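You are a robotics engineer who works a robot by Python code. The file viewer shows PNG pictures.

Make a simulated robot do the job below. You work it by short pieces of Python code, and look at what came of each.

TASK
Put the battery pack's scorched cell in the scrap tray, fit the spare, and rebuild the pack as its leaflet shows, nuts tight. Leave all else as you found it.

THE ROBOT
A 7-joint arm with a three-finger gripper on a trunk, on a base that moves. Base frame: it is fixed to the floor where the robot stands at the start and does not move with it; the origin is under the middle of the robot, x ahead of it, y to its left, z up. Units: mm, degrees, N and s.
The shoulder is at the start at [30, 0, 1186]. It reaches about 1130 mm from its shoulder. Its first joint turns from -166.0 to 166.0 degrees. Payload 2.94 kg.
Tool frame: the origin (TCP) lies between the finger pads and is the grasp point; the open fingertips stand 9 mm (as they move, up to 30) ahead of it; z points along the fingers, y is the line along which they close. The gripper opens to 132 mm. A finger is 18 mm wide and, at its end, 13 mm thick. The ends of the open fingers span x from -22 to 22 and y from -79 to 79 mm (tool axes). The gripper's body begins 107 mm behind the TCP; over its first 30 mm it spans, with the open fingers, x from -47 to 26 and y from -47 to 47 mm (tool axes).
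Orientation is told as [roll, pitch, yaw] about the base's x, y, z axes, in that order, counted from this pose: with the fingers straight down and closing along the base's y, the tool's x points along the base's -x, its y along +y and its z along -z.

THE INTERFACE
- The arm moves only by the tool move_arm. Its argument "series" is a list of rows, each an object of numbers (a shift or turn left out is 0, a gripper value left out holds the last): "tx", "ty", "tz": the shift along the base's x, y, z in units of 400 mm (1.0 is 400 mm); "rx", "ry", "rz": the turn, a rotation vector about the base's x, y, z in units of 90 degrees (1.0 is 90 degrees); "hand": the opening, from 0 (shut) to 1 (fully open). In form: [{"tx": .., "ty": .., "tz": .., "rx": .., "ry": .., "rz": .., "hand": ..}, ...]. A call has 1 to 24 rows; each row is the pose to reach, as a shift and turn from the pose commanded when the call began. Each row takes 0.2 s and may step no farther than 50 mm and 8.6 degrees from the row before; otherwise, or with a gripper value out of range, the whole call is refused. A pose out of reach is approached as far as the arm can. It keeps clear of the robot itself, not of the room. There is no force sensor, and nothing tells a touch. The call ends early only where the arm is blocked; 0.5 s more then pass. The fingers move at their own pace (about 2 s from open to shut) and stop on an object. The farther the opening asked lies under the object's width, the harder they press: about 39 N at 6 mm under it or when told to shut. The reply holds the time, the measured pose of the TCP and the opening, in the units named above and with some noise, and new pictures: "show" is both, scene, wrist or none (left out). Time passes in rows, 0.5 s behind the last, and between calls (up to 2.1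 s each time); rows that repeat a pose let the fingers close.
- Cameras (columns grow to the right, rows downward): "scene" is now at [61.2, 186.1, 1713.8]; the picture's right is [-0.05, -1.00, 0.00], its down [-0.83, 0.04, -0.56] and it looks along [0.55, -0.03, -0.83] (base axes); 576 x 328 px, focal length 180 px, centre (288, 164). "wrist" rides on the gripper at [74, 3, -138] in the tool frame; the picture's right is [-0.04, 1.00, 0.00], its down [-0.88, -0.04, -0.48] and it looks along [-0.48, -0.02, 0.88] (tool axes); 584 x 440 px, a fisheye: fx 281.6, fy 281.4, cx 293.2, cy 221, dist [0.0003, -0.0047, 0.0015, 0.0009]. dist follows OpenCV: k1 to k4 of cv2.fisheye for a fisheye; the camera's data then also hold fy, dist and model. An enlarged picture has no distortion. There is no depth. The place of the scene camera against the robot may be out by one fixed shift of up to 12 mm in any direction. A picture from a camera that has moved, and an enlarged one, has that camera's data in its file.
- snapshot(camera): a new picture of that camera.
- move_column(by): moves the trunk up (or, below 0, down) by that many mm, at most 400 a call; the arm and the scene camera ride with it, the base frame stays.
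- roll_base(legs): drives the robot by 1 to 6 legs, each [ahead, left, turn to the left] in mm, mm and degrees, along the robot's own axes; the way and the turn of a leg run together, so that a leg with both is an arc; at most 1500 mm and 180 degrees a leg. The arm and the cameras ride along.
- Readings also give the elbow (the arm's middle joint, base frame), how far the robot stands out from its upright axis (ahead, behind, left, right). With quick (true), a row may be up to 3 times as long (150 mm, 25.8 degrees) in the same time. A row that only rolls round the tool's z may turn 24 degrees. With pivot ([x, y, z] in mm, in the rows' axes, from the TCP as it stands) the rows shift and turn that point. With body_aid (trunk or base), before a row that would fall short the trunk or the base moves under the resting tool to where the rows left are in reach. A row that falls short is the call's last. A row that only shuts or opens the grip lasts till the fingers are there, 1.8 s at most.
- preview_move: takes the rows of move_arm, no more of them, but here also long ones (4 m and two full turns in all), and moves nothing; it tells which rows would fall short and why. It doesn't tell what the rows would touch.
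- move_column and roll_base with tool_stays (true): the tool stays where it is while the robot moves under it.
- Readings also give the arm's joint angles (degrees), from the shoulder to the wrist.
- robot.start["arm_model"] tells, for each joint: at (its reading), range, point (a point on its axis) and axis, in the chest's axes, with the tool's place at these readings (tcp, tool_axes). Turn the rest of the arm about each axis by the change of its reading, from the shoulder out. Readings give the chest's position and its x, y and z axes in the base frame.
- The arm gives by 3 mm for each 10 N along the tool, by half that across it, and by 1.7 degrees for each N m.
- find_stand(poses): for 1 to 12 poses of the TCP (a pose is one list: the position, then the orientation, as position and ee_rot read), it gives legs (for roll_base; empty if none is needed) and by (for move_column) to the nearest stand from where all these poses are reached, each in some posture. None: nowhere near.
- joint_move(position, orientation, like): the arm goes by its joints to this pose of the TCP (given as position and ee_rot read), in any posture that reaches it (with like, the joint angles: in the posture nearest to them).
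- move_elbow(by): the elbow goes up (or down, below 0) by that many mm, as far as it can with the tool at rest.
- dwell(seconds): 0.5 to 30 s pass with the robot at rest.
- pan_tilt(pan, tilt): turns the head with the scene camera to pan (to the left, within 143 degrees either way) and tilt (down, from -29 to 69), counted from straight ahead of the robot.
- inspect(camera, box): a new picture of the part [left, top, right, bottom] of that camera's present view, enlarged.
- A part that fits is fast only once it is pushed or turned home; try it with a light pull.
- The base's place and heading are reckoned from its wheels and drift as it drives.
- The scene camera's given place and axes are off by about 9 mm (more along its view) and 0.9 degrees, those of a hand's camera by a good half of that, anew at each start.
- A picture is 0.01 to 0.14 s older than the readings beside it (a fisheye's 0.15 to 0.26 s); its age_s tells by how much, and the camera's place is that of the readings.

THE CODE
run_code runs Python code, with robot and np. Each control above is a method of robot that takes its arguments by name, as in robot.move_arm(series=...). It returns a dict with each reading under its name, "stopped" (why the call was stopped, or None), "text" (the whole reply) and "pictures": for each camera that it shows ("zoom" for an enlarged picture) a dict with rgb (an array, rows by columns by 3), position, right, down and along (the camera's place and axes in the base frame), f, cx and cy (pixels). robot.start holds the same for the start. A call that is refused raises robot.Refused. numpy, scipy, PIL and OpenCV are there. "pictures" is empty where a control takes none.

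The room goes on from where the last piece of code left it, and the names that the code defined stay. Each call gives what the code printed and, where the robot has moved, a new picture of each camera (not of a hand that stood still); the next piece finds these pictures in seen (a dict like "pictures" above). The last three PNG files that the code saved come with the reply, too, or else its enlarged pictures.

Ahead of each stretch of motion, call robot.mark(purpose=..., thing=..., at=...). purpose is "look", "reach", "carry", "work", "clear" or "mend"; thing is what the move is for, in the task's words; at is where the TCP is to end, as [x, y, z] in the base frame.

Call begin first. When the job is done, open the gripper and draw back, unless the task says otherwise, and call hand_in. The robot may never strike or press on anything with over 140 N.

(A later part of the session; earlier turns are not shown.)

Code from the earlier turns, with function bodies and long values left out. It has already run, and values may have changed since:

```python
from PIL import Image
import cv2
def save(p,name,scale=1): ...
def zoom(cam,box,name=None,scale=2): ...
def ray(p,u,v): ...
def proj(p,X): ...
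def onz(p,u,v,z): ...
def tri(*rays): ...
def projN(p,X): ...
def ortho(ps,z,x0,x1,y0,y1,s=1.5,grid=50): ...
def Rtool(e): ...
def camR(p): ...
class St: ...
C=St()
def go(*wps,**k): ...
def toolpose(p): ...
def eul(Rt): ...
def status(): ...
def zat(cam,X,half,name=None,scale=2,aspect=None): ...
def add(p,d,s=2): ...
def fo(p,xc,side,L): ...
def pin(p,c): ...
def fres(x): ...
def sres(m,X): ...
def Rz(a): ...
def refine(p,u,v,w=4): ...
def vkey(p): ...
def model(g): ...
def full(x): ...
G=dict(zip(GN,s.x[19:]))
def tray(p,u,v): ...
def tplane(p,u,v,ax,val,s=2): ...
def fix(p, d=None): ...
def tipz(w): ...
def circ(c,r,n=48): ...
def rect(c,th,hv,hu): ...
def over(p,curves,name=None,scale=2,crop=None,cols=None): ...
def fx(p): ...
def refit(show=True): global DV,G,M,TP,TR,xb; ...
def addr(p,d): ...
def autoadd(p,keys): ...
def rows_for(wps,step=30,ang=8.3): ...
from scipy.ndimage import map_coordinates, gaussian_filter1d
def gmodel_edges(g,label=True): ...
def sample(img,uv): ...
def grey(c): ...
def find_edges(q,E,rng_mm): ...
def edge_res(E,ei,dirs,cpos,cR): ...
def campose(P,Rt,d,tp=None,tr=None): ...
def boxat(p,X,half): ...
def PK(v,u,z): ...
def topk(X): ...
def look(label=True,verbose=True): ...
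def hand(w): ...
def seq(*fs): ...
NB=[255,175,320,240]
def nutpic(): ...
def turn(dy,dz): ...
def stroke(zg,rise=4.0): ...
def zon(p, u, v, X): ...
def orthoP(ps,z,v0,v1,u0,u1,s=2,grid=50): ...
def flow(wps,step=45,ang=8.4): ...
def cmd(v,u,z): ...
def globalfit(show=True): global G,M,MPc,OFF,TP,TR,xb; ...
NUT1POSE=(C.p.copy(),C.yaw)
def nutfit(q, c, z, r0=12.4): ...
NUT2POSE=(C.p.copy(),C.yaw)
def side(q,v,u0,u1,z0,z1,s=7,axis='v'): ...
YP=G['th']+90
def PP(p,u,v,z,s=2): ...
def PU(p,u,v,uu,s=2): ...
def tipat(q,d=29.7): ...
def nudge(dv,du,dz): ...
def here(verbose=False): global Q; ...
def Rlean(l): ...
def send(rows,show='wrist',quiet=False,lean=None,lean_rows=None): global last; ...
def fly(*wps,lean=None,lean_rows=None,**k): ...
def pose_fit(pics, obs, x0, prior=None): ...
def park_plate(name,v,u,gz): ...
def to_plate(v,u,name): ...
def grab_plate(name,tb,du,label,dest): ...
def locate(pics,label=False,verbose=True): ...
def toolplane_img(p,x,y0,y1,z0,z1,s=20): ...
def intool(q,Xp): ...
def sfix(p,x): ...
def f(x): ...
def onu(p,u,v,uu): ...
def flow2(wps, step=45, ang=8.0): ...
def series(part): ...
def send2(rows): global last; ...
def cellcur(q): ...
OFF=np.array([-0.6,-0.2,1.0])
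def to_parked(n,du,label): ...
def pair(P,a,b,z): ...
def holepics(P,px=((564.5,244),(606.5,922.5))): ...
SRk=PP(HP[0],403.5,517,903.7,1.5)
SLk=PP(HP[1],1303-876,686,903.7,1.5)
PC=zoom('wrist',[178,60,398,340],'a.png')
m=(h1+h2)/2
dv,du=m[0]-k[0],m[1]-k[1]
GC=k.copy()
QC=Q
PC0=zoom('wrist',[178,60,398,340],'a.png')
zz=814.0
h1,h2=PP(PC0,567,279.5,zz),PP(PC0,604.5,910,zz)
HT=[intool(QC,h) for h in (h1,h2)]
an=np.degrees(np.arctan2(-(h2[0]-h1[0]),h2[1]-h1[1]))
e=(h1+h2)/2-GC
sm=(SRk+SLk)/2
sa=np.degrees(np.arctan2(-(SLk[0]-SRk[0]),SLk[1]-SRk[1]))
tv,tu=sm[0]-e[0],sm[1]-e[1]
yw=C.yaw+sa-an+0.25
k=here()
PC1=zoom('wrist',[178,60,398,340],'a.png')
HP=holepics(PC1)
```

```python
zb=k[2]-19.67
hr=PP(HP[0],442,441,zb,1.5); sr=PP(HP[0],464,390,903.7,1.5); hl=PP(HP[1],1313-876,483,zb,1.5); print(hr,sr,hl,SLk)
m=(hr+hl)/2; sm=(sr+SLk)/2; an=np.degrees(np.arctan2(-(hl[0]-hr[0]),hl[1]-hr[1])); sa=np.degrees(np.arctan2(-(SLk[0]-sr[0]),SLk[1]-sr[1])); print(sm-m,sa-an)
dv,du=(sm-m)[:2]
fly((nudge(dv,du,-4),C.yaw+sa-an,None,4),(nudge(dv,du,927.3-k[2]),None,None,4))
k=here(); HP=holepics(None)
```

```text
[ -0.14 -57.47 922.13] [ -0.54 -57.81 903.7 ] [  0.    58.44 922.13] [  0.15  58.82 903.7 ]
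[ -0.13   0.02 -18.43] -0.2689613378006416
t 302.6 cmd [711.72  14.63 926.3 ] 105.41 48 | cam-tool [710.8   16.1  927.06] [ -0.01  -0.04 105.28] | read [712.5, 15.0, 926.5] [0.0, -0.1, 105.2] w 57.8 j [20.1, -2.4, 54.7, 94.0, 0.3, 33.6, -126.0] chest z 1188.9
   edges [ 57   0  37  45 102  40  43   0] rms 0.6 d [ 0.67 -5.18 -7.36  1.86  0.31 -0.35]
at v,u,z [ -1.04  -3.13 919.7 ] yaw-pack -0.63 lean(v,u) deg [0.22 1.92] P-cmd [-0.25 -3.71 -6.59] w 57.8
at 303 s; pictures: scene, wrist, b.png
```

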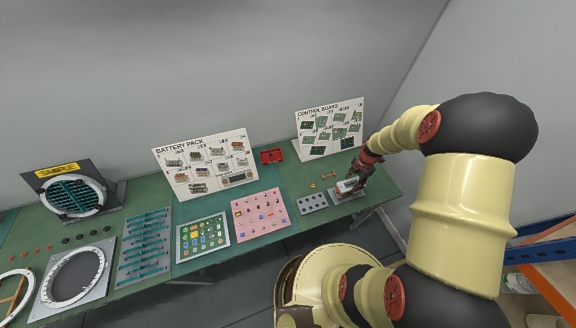

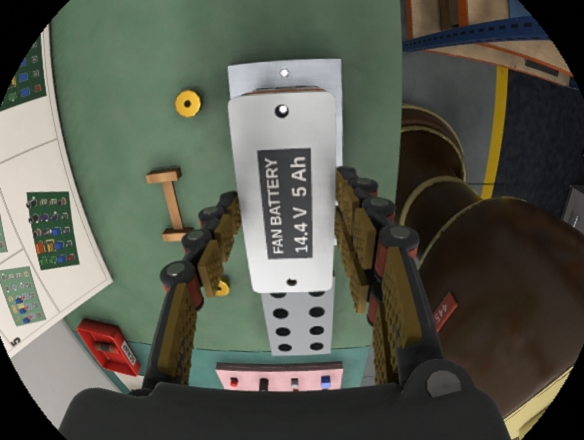

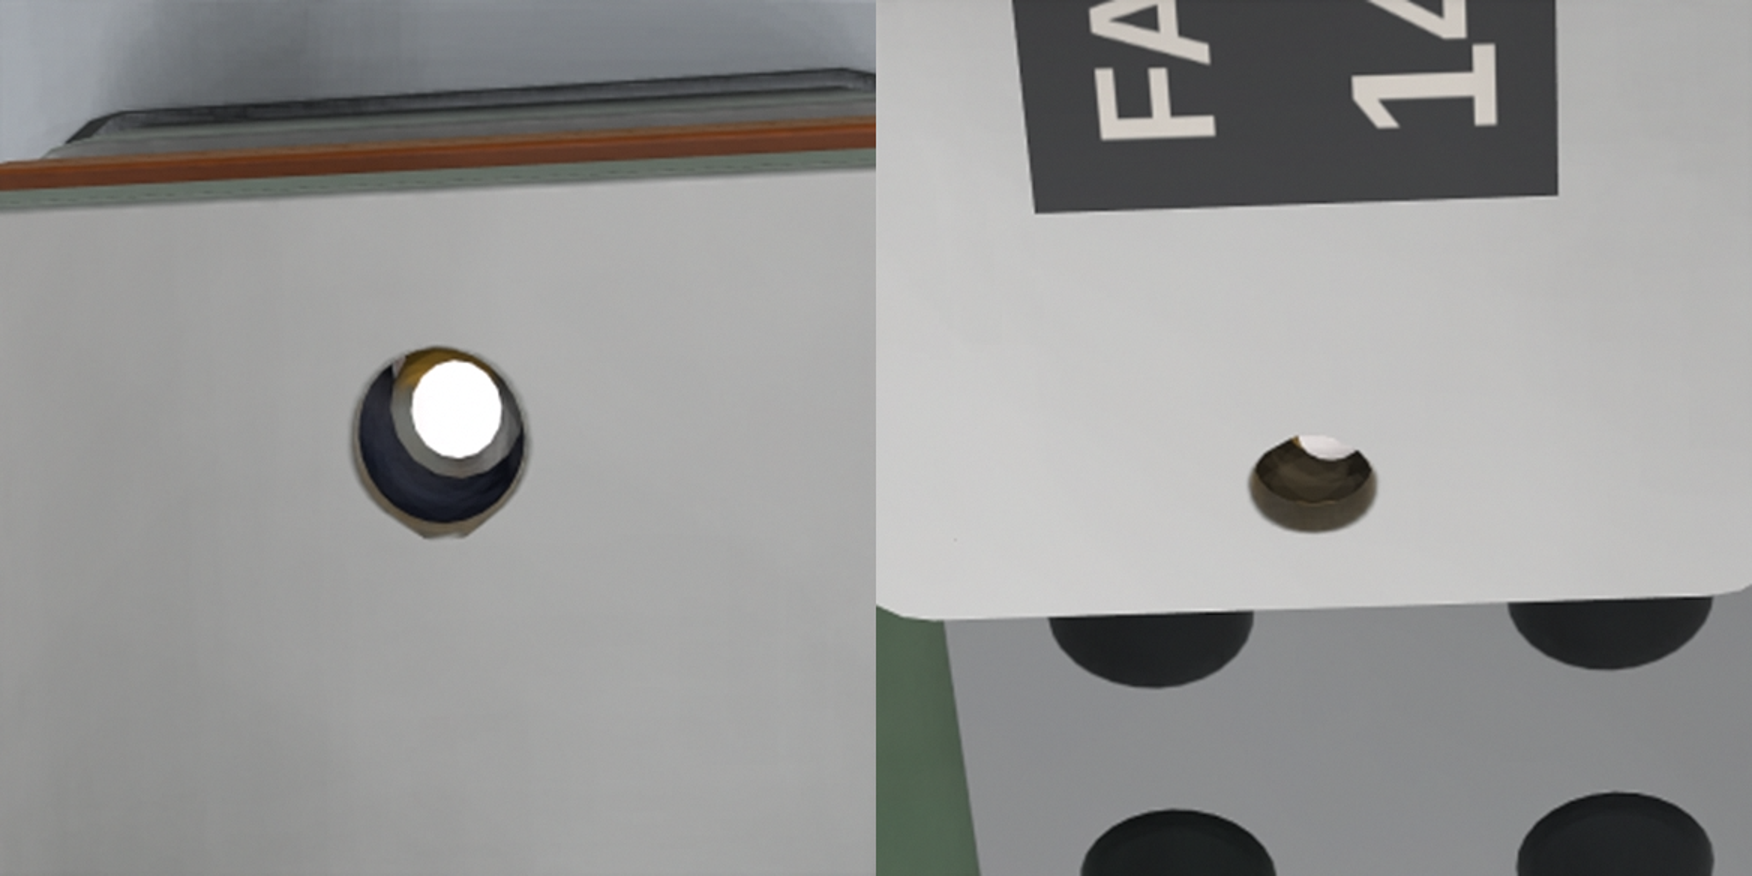

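```python
def PR(p,u,v,z,s=1.5): return topk(onz(fix(p),u/s,v/s,z))
zb=927.06-19.67
hr=PR(HP[0],442,441,zb); sr=PR(HP[0],456.5,408.5,903.7); hl=PR(HP[1],1313-876,483,zb); sl=PR(HP[1],1327-876,460,903.7)-[0,2,0]; print(hr,sr,sr-hr); print(hl,sl,sl-hl)
```

```text
[ -0.77 -55.95 907.39] [ -1.35 -56.88 903.7 ] [-0.58 -0.93 -3.69]
[  0.35  59.87 907.39] [ -0.43  59.26 903.7 ] [-0.77 -0.6  -3.69]
at 303 s; pictures: none, as the robot has not moved
```

```python
fly((nudge(-0.6,-0.7,-0.6),None,None,1.2),(nudge(-0.6,-0.7,-4),None,None,1.8),(nudge(-0.6,-0.7,-9),None,None,3))
HP=holepics(None); PC2=zoom('wrist',[178,60,398,340],'a.png')
```

```text
t 303.8 cmd [711.33  13.8  917.3 ] 105.41 48 | cam-tool [710.2   15.36 918.8 ] [  0.02  -0.08 105.28] | read [711.0, 14.5, 918.3] [0.0, -0.1, 105.2] w 57.8 j [20.2, -1.7, 55.1, 93.7, 0.3, 32.7, -126.1] chest z 1188.9
at 304 s; pictures: scene, wrist, b.png, a.png
```

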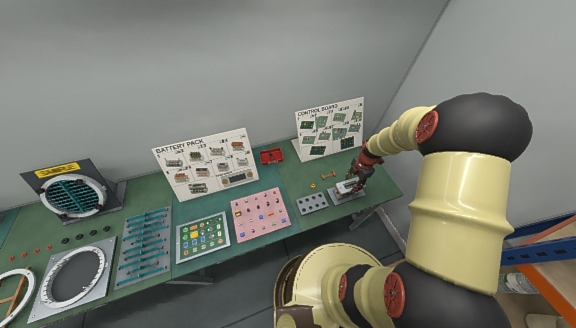

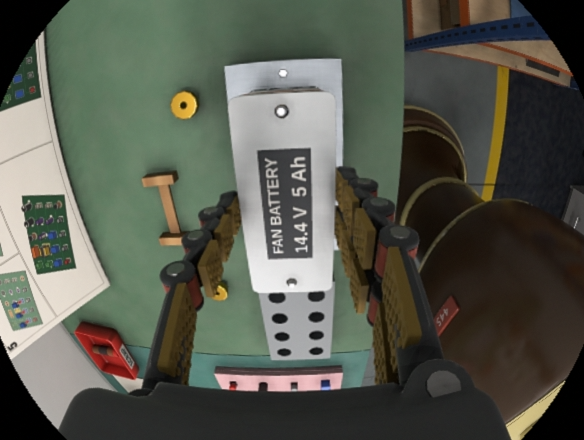

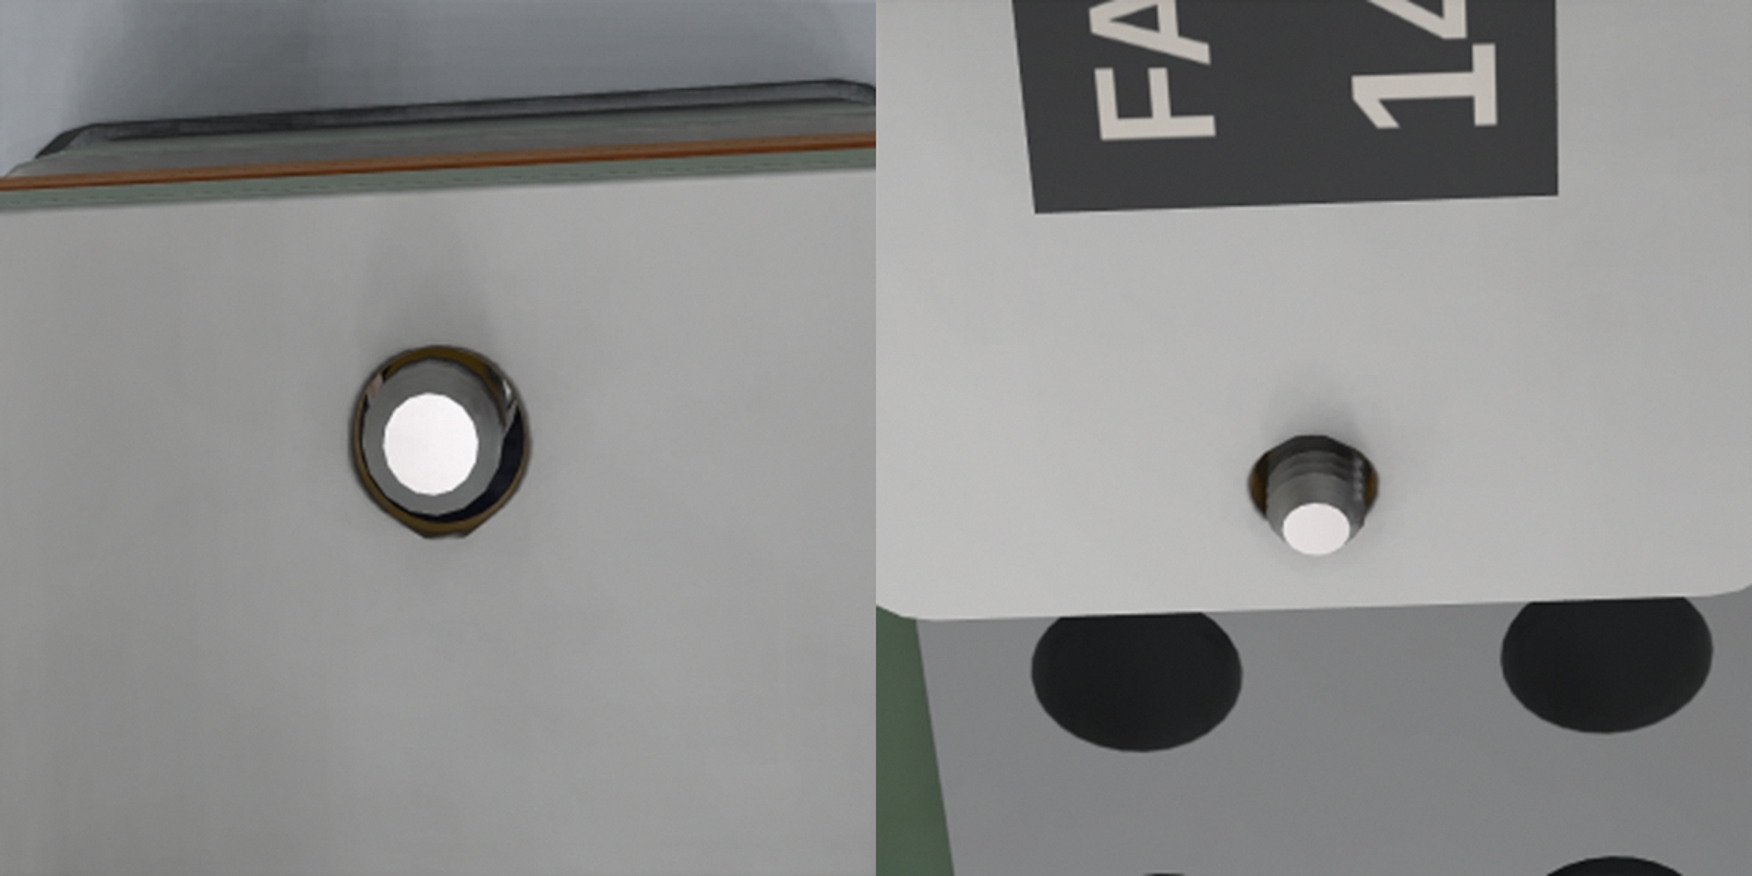

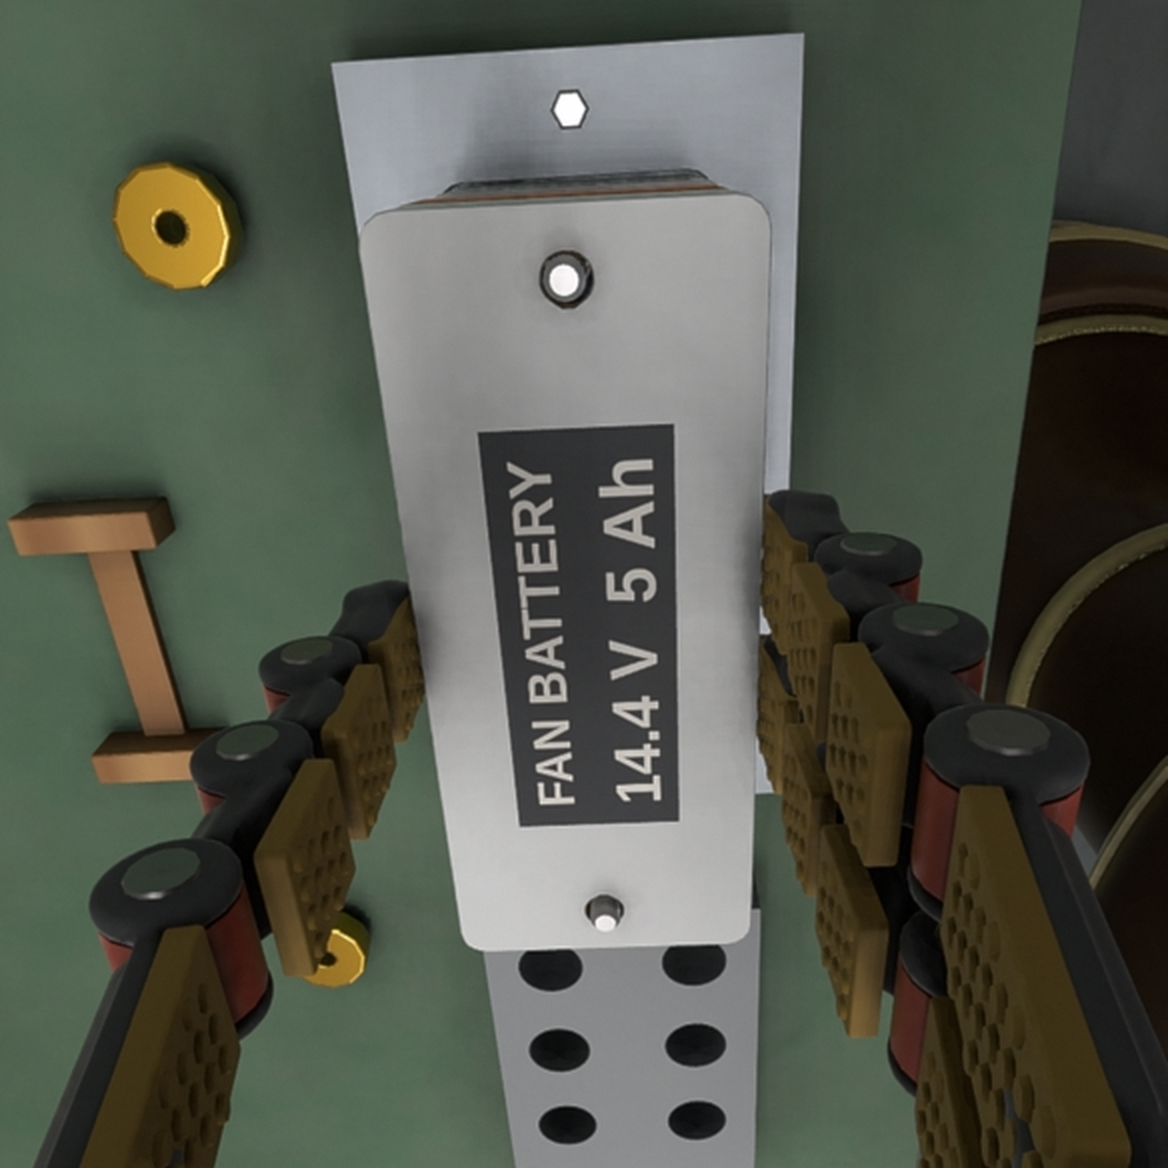

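```python
fly((nudge(0,0,-7),None,None,2.6))
HP=holepics(None); k=here()
```

```text
t 304.7 cmd [711.33  13.8  910.3 ] 105.41 48 | cam-tool [711.14  13.8  912.59] [ -0.09  -0.07 105.29] | read [711.2, 13.8, 912.6] [-0.1, -0.1, 105.2] w 57.8 j [20.2, -1.1, 55.4, 93.3, 0.4, 32.1, -126.2] chest z 1189.0
at v,u,z [  0.51  -0.32 913.18] yaw-pack -0.28 lean(v,u) deg [-0.05  0.15] P-cmd [0.88 0.25 2.89] w 57.8
at 305 s; pictures: scene, wrist, b.png
```

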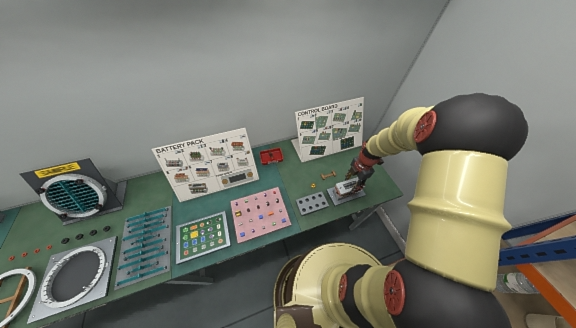

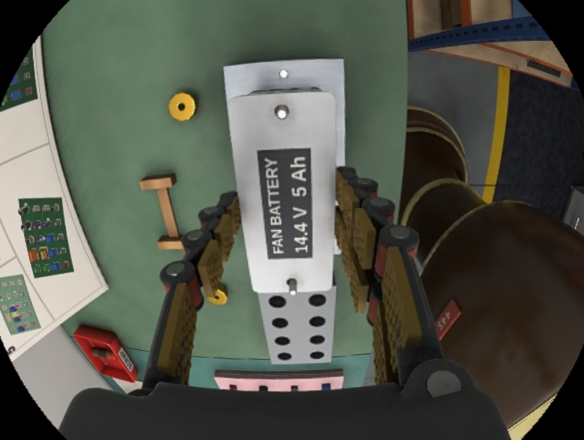

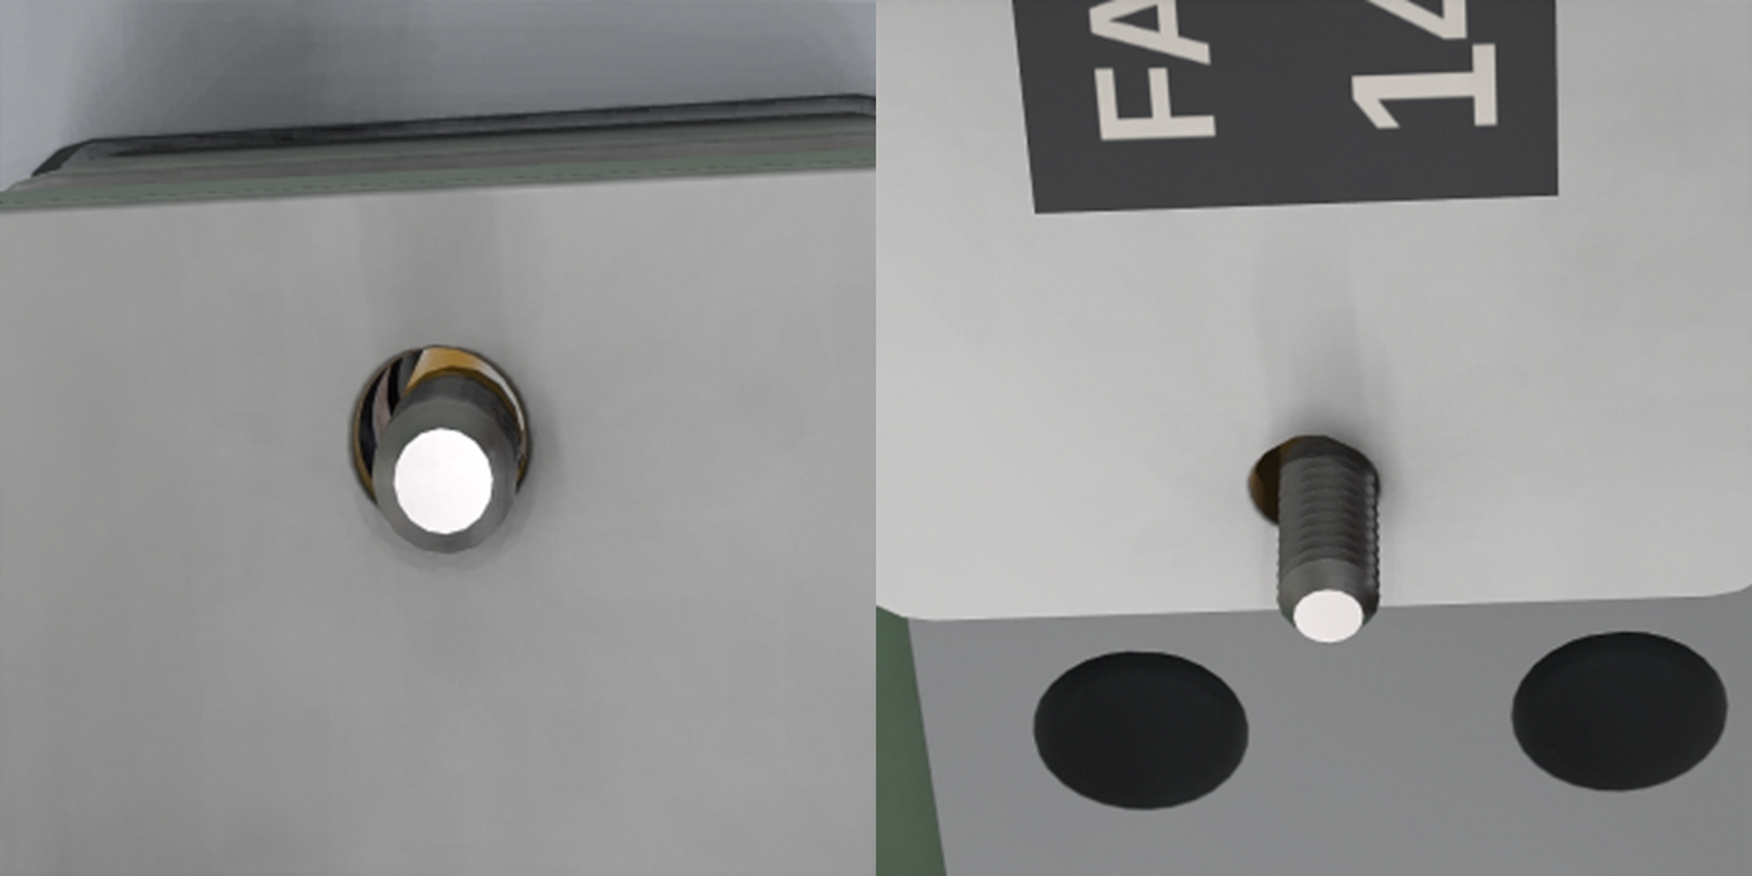

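```python
robot.mark(purpose='clear',thing='cover',at=list(C.p+[0,0,35]))
send([(C.p+[0,0,1.5],C.yaw,68)]*3,quiet=True); k=here(); HP=holepics(None); HPS=HP; PC3=zoom('wrist',[178,60,398,340])
print(NUT1POSE,NUT2POSE,NB)
robot.mark(purpose='reach',thing='right nut',at=[815.4,-23.3,834.5])
n2=np.array([815.4,-23.3,0.])-OFF*[1,1,0]
fly((np.r_[C.p[:2],943],None,None,16),(cmd(55,-38,940),125,45),(n2+[-4,1,895],140,38),(n2+[0,0,875],None,None,22),(n2+[0,0,851],None,None,14))
k=here(); NP=nutpic(); save(NP,'a.png',2)
```

```text
at v,u,z [ -0.48  -0.1  912.57] yaw-pack -0.29 lean(v,u) deg [0.04 0.19] P-cmd [-0.13  0.2   0.78] w 68.0
(array([764.15, 184.23, 833.15]), 89.0) (array([815.21, -21.98, 833.3 ]), 110.0) [255, 175, 320, 240]
t 308.0 cmd [816.  -23.1 851. ] 140.0 38 | cam-tool [813.98 -23.28 851.52] [ -0.14   0.06 139.96] | read [815.6, -21.6, 850.9] [-0.1, 0.1, 139.9] w 37.3 j [20.0, 18.8, 51.2, 75.4, 0.3, 34.2, -160.5] chest z 1189.0
at v,u,z [ 88.8  -63.55 851.14] yaw-pack 34.0 lean(v,u) deg [1.49 0.68] P-cmd [-1.78 -0.08  0.14] w 37.3
at 308 s; pictures: scene, wrist, b.png, a.png
```

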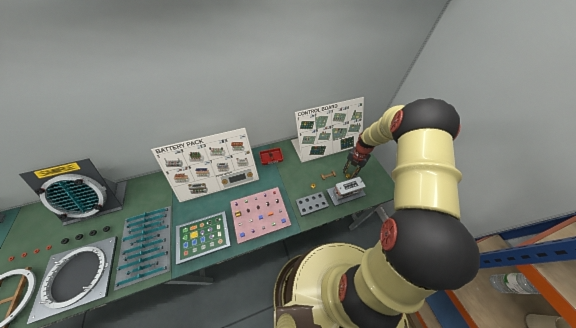

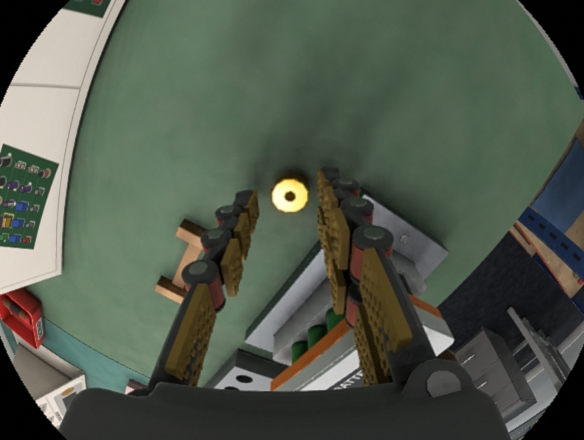

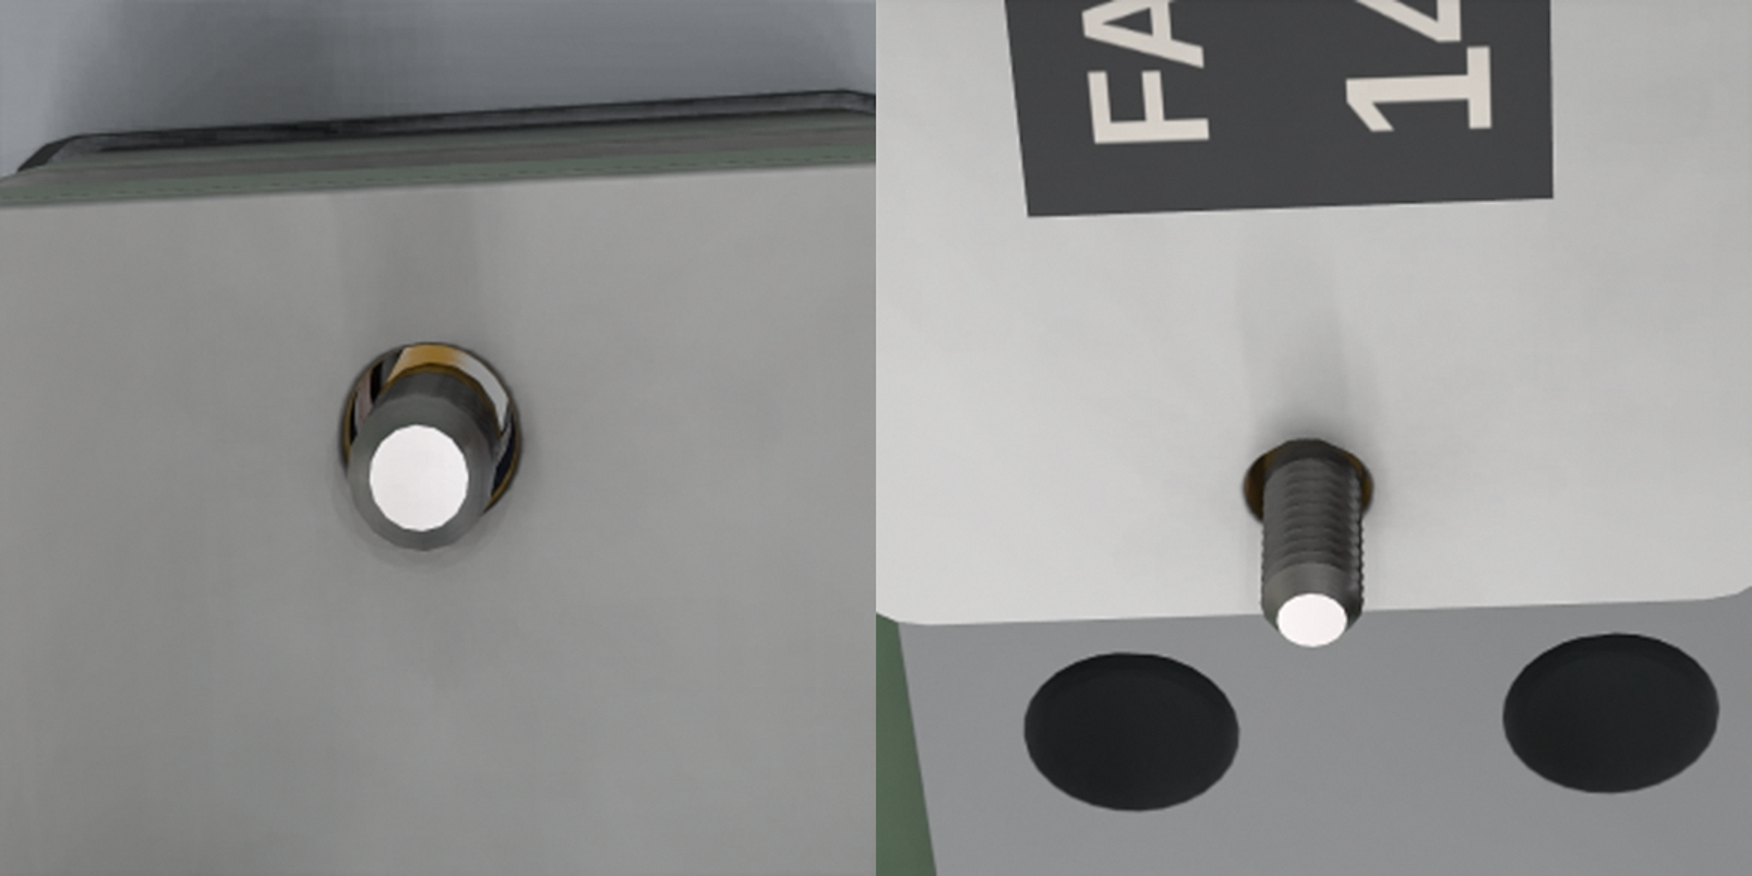

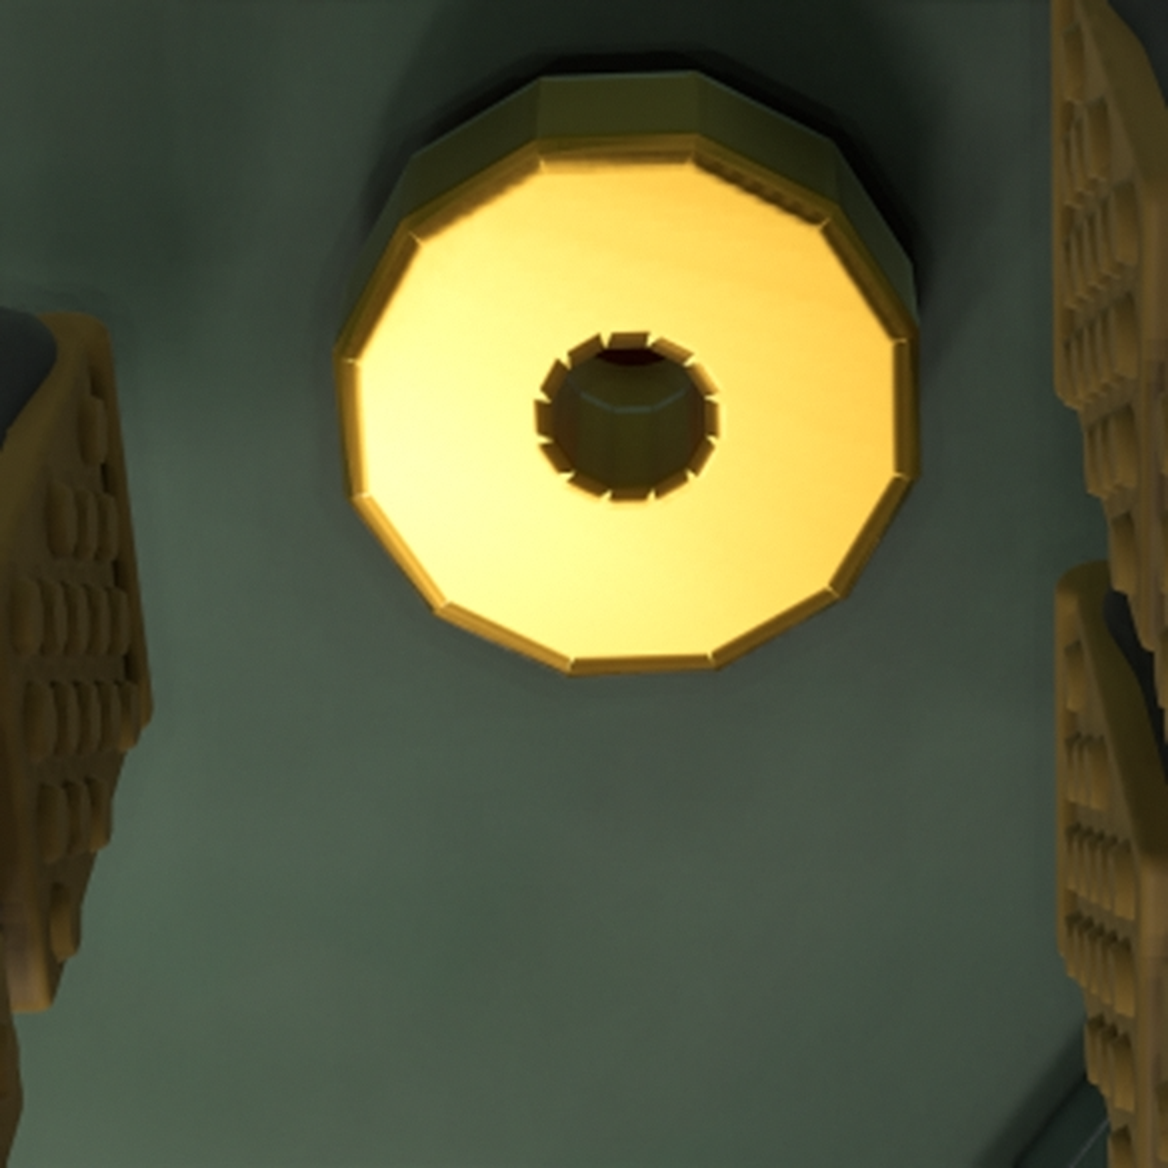

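```python
SRk=PP(HPS[0],419,478,903.7,1.5); SLk=PP(HPS[1],1312-876,620,903.7,1.5); print('studs',SRk,SLk)
hr=PP(HPS[0],431,436,893.6,1.5); hl=PP(HPS[1],1309-876,486,893.6,1.5); print('cover holes',hr,hl,np.linalg.norm(hr-hl))
for zt in (37.2,38.2,39.2):
    c=tplane(NP,627,417,2,zt); a=tplane(NP,338,424,2,zt+0.8); b=tplane(NP,919,407,2,zt+0.8); print(zt,c.round(2),a.round(2),b.round(2),np.linalg.norm(a-b).round(2))
v=[tplane(NP,*p,2,38.2) for p in [(545,168),(694,161),(574,658),(711,654),(357,361),(367,494),(895,342),(897,474)]]
print([np.degrees(np.arctan2(*(v[i+1]-v[i])[[1,0]])).round(1) for i in (0,2,4,6)], np.mean(v,0))
print(nutfit(fix(NP),[815.4,-23.3],813))
```

```text
studs [ -0.39 -57.84 903.7 ] [  0.26  58.76 903.7 ]
cover holes [ -0.52 -58.35 893.6 ] [  0.41  57.53 893.6 ] 115.89046423035356
37.2 [ 0.45  1.37 37.2 ] [  0.38 -11.    38.  ] [-0.03 13.79 38.  ] 24.79
38.2 [ 0.02  1.34 38.2 ] [ -0.04 -11.1   39.  ] [-0.46 13.83 39.  ] 24.93
39.2 [-0.4  1.3 39.2] [ -0.47 -11.2   40.  ] [-0.89 13.87 40.  ] 25.08
[np.float64(89.9), np.float64(90.9), np.float64(-179.3), np.float64(-179.4)] [-0.02  1.46 38.2 ]
(array([813.03, -24.15]), np.float64(12.46), np.float64(20.4), 0.02)
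at 308 s; pictures: none, as the robot has not moved
```

```python
def tshift(tx,ty,dz=0): 
    y=np.radians(C.yaw); return C.p+tx*np.array([-np.cos(y),-np.sin(y),0])+ty*np.array([-np.sin(y),np.cos(y),0])+[0,0,dz]
fly((tshift(0,1.0,-4),None,36),(tshift(0,1.0,-17.5),None,34,7))
send(hand(15)); NP=nutpic(); save(NP,'a.png',2)
```

```text
t 309.3 cmd [815.36 -23.87 833.5 ] 140.0 34 | cam-tool [813.17 -25.46 833.55] [ -0.09  -0.19 139.94] | read [815.3, -23.4, 833.9] [-0.2, -0.2, 139.8] w 33.7 j [20.2, 20.8, 51.5, 74.4, 0.4, 33.2, -160.8] chest z 1189.0
t 310.5 cmd [815.36 -23.87 833.5 ] 140.0 15 | cam-tool [813.91 -24.41 832.85] [ -0.    -0.19 139.73] | read [816.2, -24.6, 834.3] [-0.2, -0.2, 139.8] w 24.6 j [20.1, 19.2, 54.9, 71.7, 0.4, 34.1, -160.7] chest z 1189.0
at 311 s; pictures: scene, wrist, a.png
```

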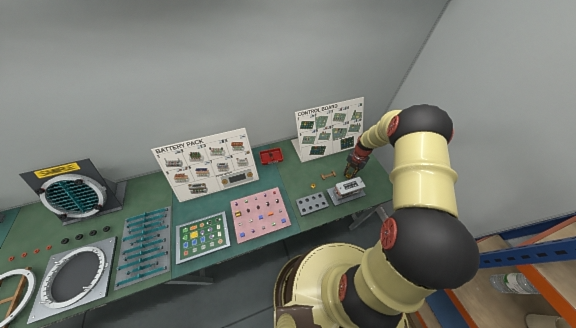

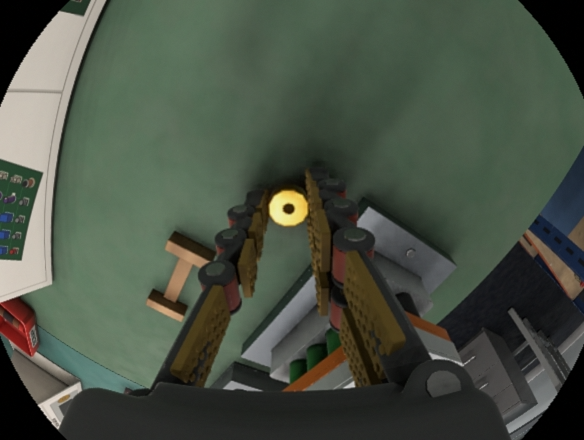

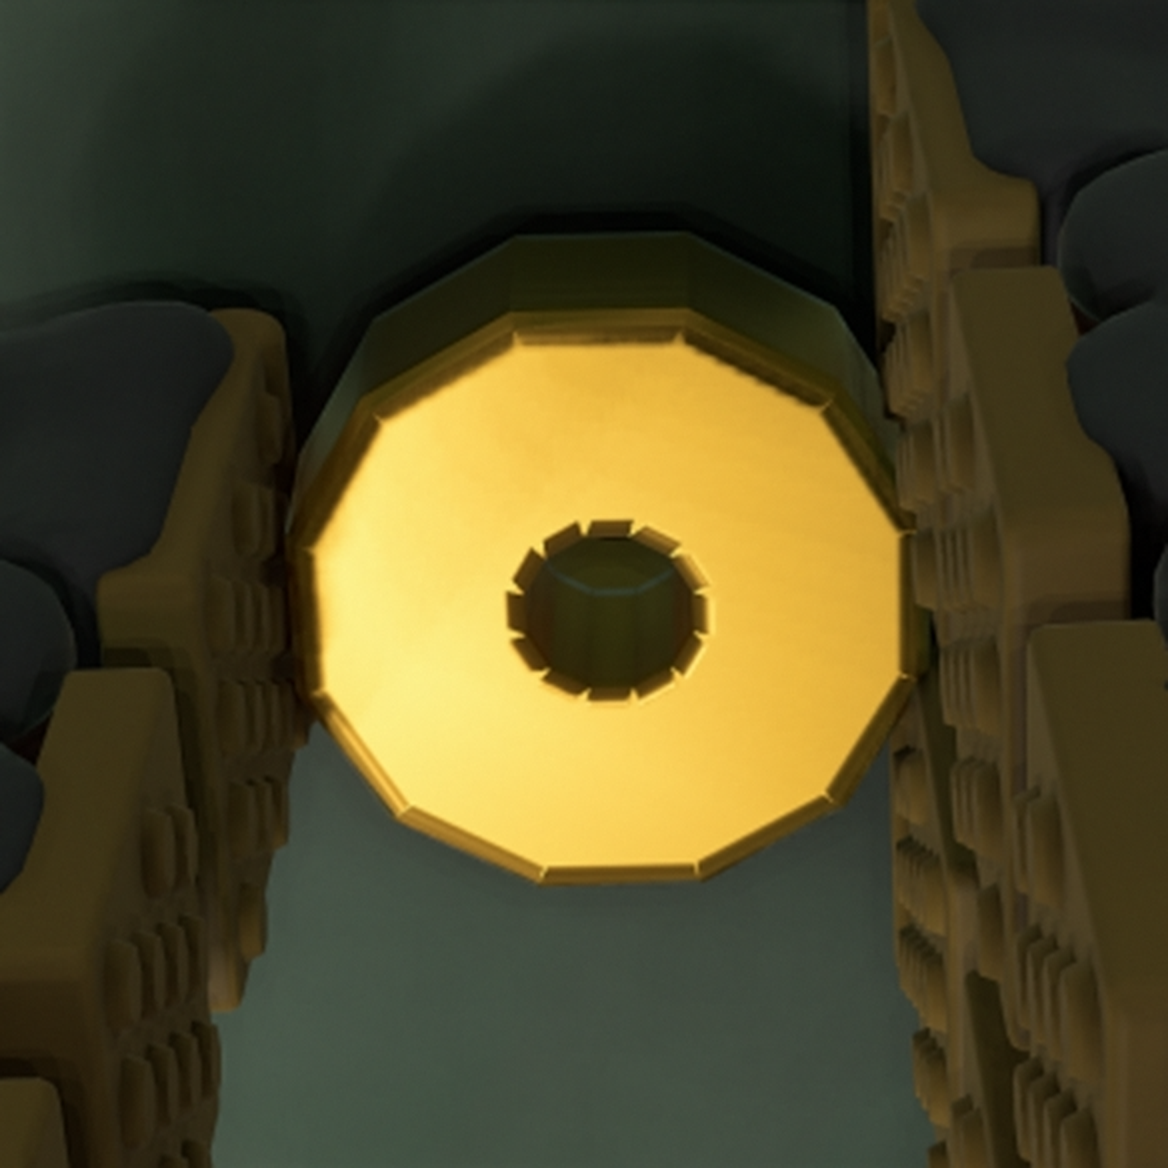

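```python
ref=np.linalg.norm((v[4]+v[5])/2-(v[6]+v[7])/2)
def nut_in_tool(P,pts):
    best=None
    for zt in np.arange(14,30,0.1):
        w=[tplane(P,*p,2,zt) for p in pts]; d=np.linalg.norm((w[4]+w[5])/2-(w[6]+w[7])/2)
        if best is None or abs(d-ref)<best[0]: best=(abs(d-ref),np.mean(w,0),[np.degrees(np.arctan2(*(w[i+1]-w[i])[[1,0]])).round(1) for i in (0,2,4,6)])
    return best[1],best[2]
NT,angs=nut_in_tool(NP,[(520,345),(677,343),(546,867),(696,863),(313,551),(325,692),(899,531),(903,676)]); print(ref,NT,angs, tplane(NP,609,611,2,20.7))
SRb=PK(*SRk); SLb=PK(*SLk); print(SRb,SLb)
robot.mark(purpose='carry',thing='right nut',at=[SRb[0],SRb[1],934])
y=np.radians(C.yaw); nxy=NT[0]*np.array([-np.cos(y),-np.sin(y),0])+NT[1]*np.array([-np.sin(y),np.cos(y),0])
T=np.r_[SRb[:2],0]-OFF-nxy
fly((nudge(0,0,6),None,None,5),(nudge(0,0,50),None,None,22),(cmd(72,-61,936),None,None,32),(cmd(30,-59,955),None,None,30),(T+[1,0,953],None,None,20),(T+[0,0,941.3],None,None,6))
k=here(); NP=nutpic(); save(NP,'a.png',2)
```

```text
22.82423837683148 [-0.68  0.78 20.5 ] [np.float64(92.0), np.float64(91.0), np.float64(-179.4), np.float64(179.9)] [-0.69  0.74 20.7 ]
[726.77 -41.6  903.7 ] [696.13  70.9  903.7 ]
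t 313.4 cmd [728.39 -41.24 940.3 ] 140.0 15 | cam-tool [726.79 -41.65 941.13] [  0.02  -0.25 139.92] | read [728.7, -40.2, 941.1] [-0.2, -0.3, 139.9] w 24.6 j [25.5, 0.2, 54.2, 87.4, 0.3, 38.3, -166.0] chest z 1188.4
at v,u,z [  1.23 -58.22 941.38] yaw-pack 34.36 lean(v,u) deg [-0.07  0.35] P-cmd [ 0.04 -0.3   1.08] w 24.6
at 313 s; pictures: scene, wrist, a.png
```

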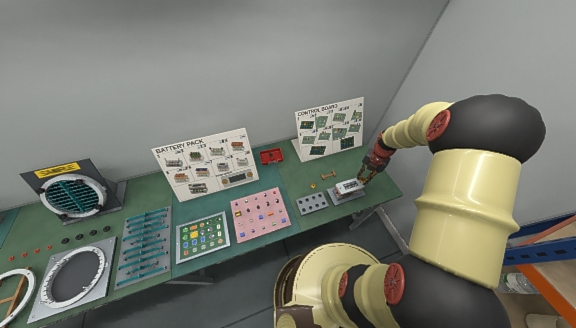

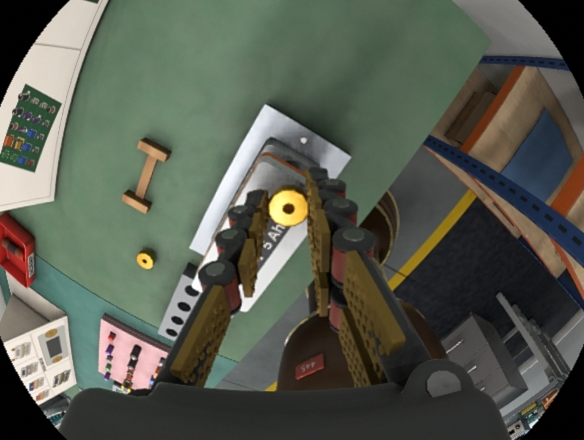

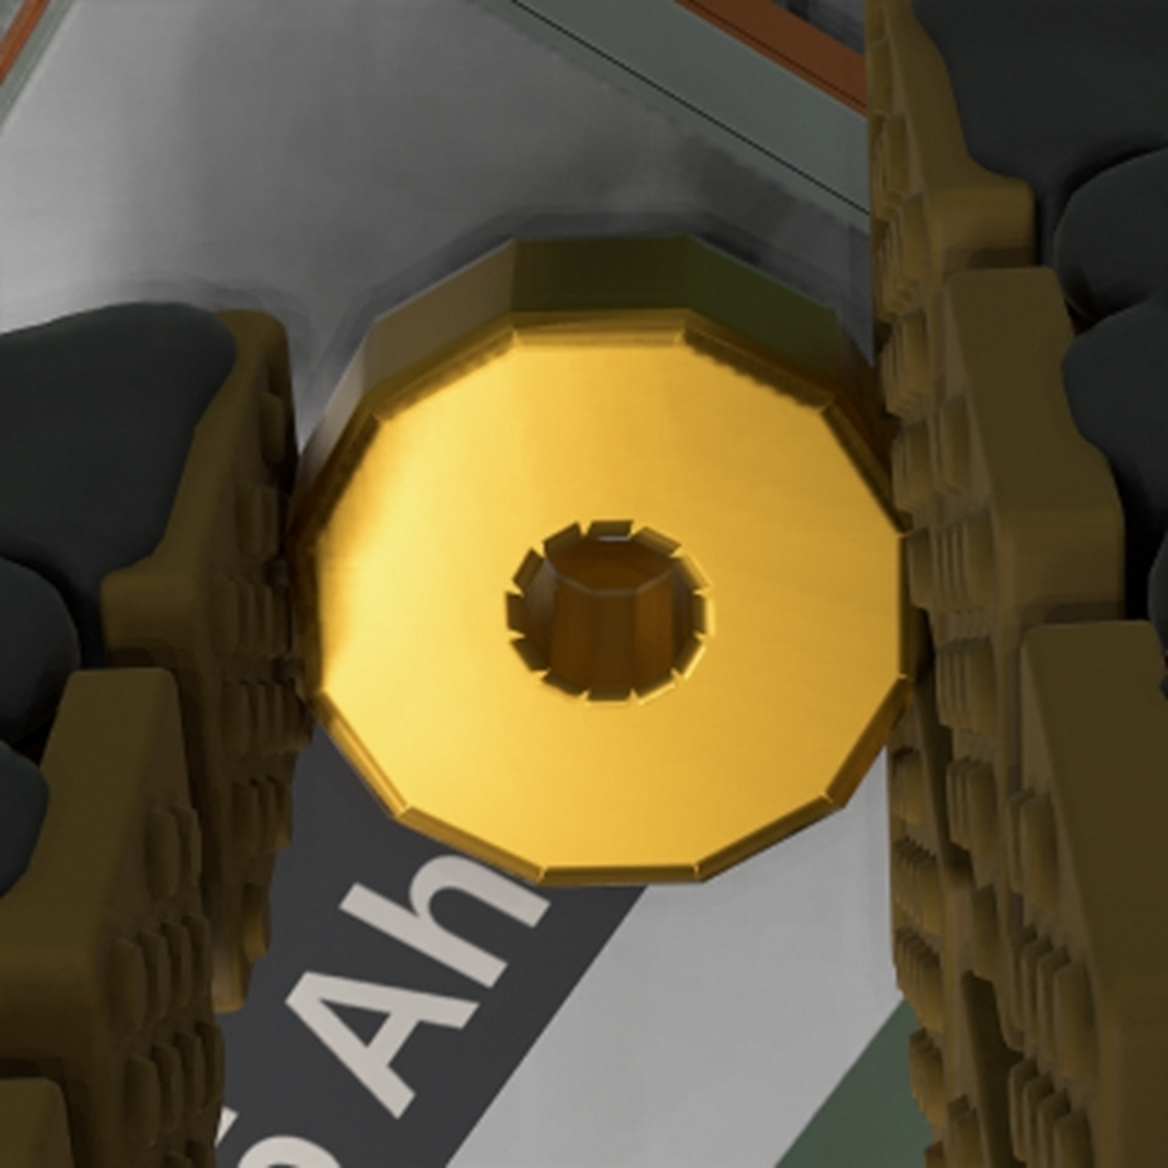

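```python
def ortho(q,v0,v1,u0,u1,z,res=0.1):
    V,U=np.meshgrid(np.arange(v0,v1,res),np.arange(u0,u1,res),indexing='ij'); X=PK(0,0,0)+np.stack([V,U,np.full_like(V,z)],-1)@Rz(G['th']).T
    uv=projN(q,X); g=q['rgb'].astype(np.float32).mean(-1)
    return map_coordinates(g,[uv[...,1]-.5,uv[...,0]-.5],order=1,cval=0).astype(np.float32)
REF=ortho(fx(PC3),-32,32,-45,45,893.6)
def labelshift(box,v0,v1,u0,u1,name=None):
    P=zoom('wrist',box); A=ortho(fx(P),v0,v1,u0,u1,893.6)
    i0,j0=int(round((v0+32)/0.1)),int(round((u0+45)/0.1)); m=30
    R=REF[i0-m:i0+A.shape[0]+m,j0-m:j0+A.shape[1]+m]; r=cv2.matchTemplate(R,A,cv2.TM_CCOEFF_NORMED); i,j=np.unravel_index(r.argmax(),r.shape)
    if name: Image.fromarray(np.hstack([A,R[i:i+A.shape[0],j:j+A.shape[1]]]).clip(0,255).astype(np.uint8)).resize((A.shape[1]*8,A.shape[0]*4)).save(name)
    return np.array([i-m,j-m])*0.1,r.max()   # true = measured + shift
print(PP(NP,398,1117,893.6),PP(NP,352,883,893.6))
print(labelshift([245,195,325,275],-17,-2,-29,-12,'b.png'))
NBk=topk(Q['P']+Q['Rt']@[NT[0],NT[1],34.3]); print(NBk,SRk)
```

```text
[-11.84 -17.25 893.6 ] [ -3.37 -27.59 893.6 ]
(array([0.1, 0. ]), np.float32(0.9755935))
[  0.16 -57.89 907.09] [ -0.39 -57.84 903.7 ]
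at 313 s; pictures: b.png
```

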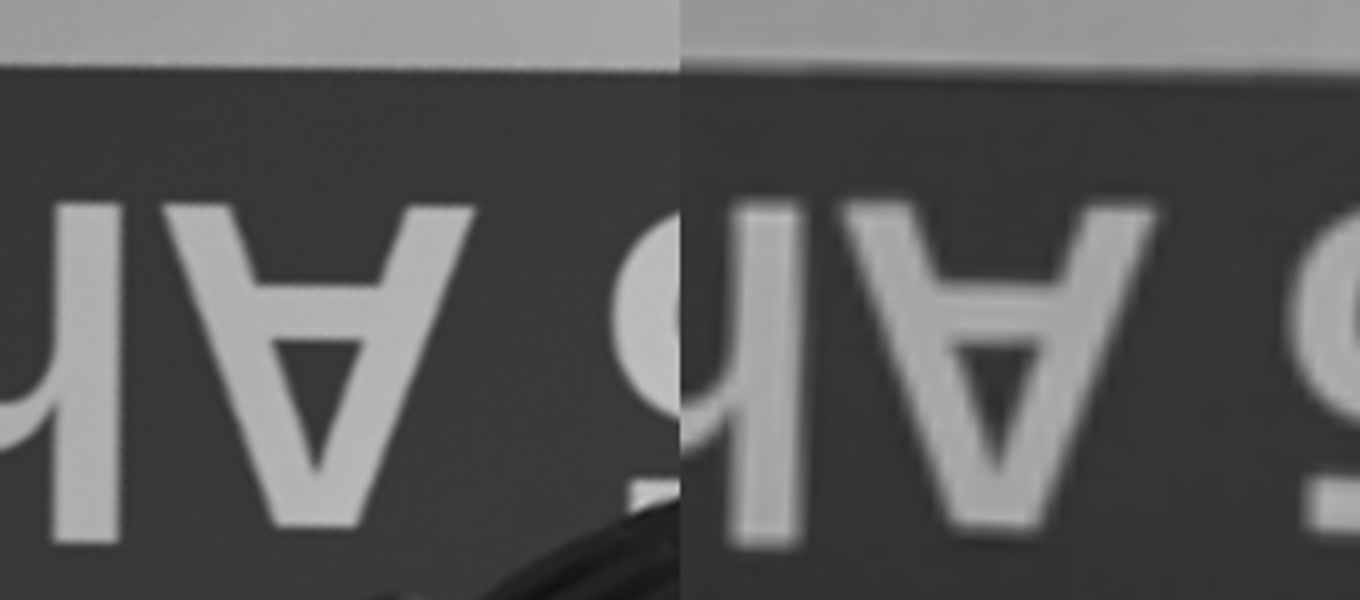

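```python
fly((nudge(-0.6,0.05,-2),None,None,2),(nudge(-0.6,0.05,-9.3),None,None,2.2))
k=here(); NP=nutpic(); save(NP,'a.png',2)
```

```text
t 315.1 cmd [727.8  -41.35 931.  ] 140.0 15 | cam-tool [727.43 -41.03 931.25] [ -0.11  -0.26 139.85] | read [727.9, -41.4, 932.8] [-0.2, -0.2, 139.8] w 24.6 j [25.5, 0.9, 54.6, 87.2, 0.3, 37.3, -166.0] chest z 1188.4
at v,u,z [  0.49 -58.46 932.12] yaw-pack 34.31 lean(v,u) deg [-0.06  0.21] P-cmd [-0.02 -0.62  1.12] w 24.6
at 315 s; pictures: scene, wrist, a.png
```

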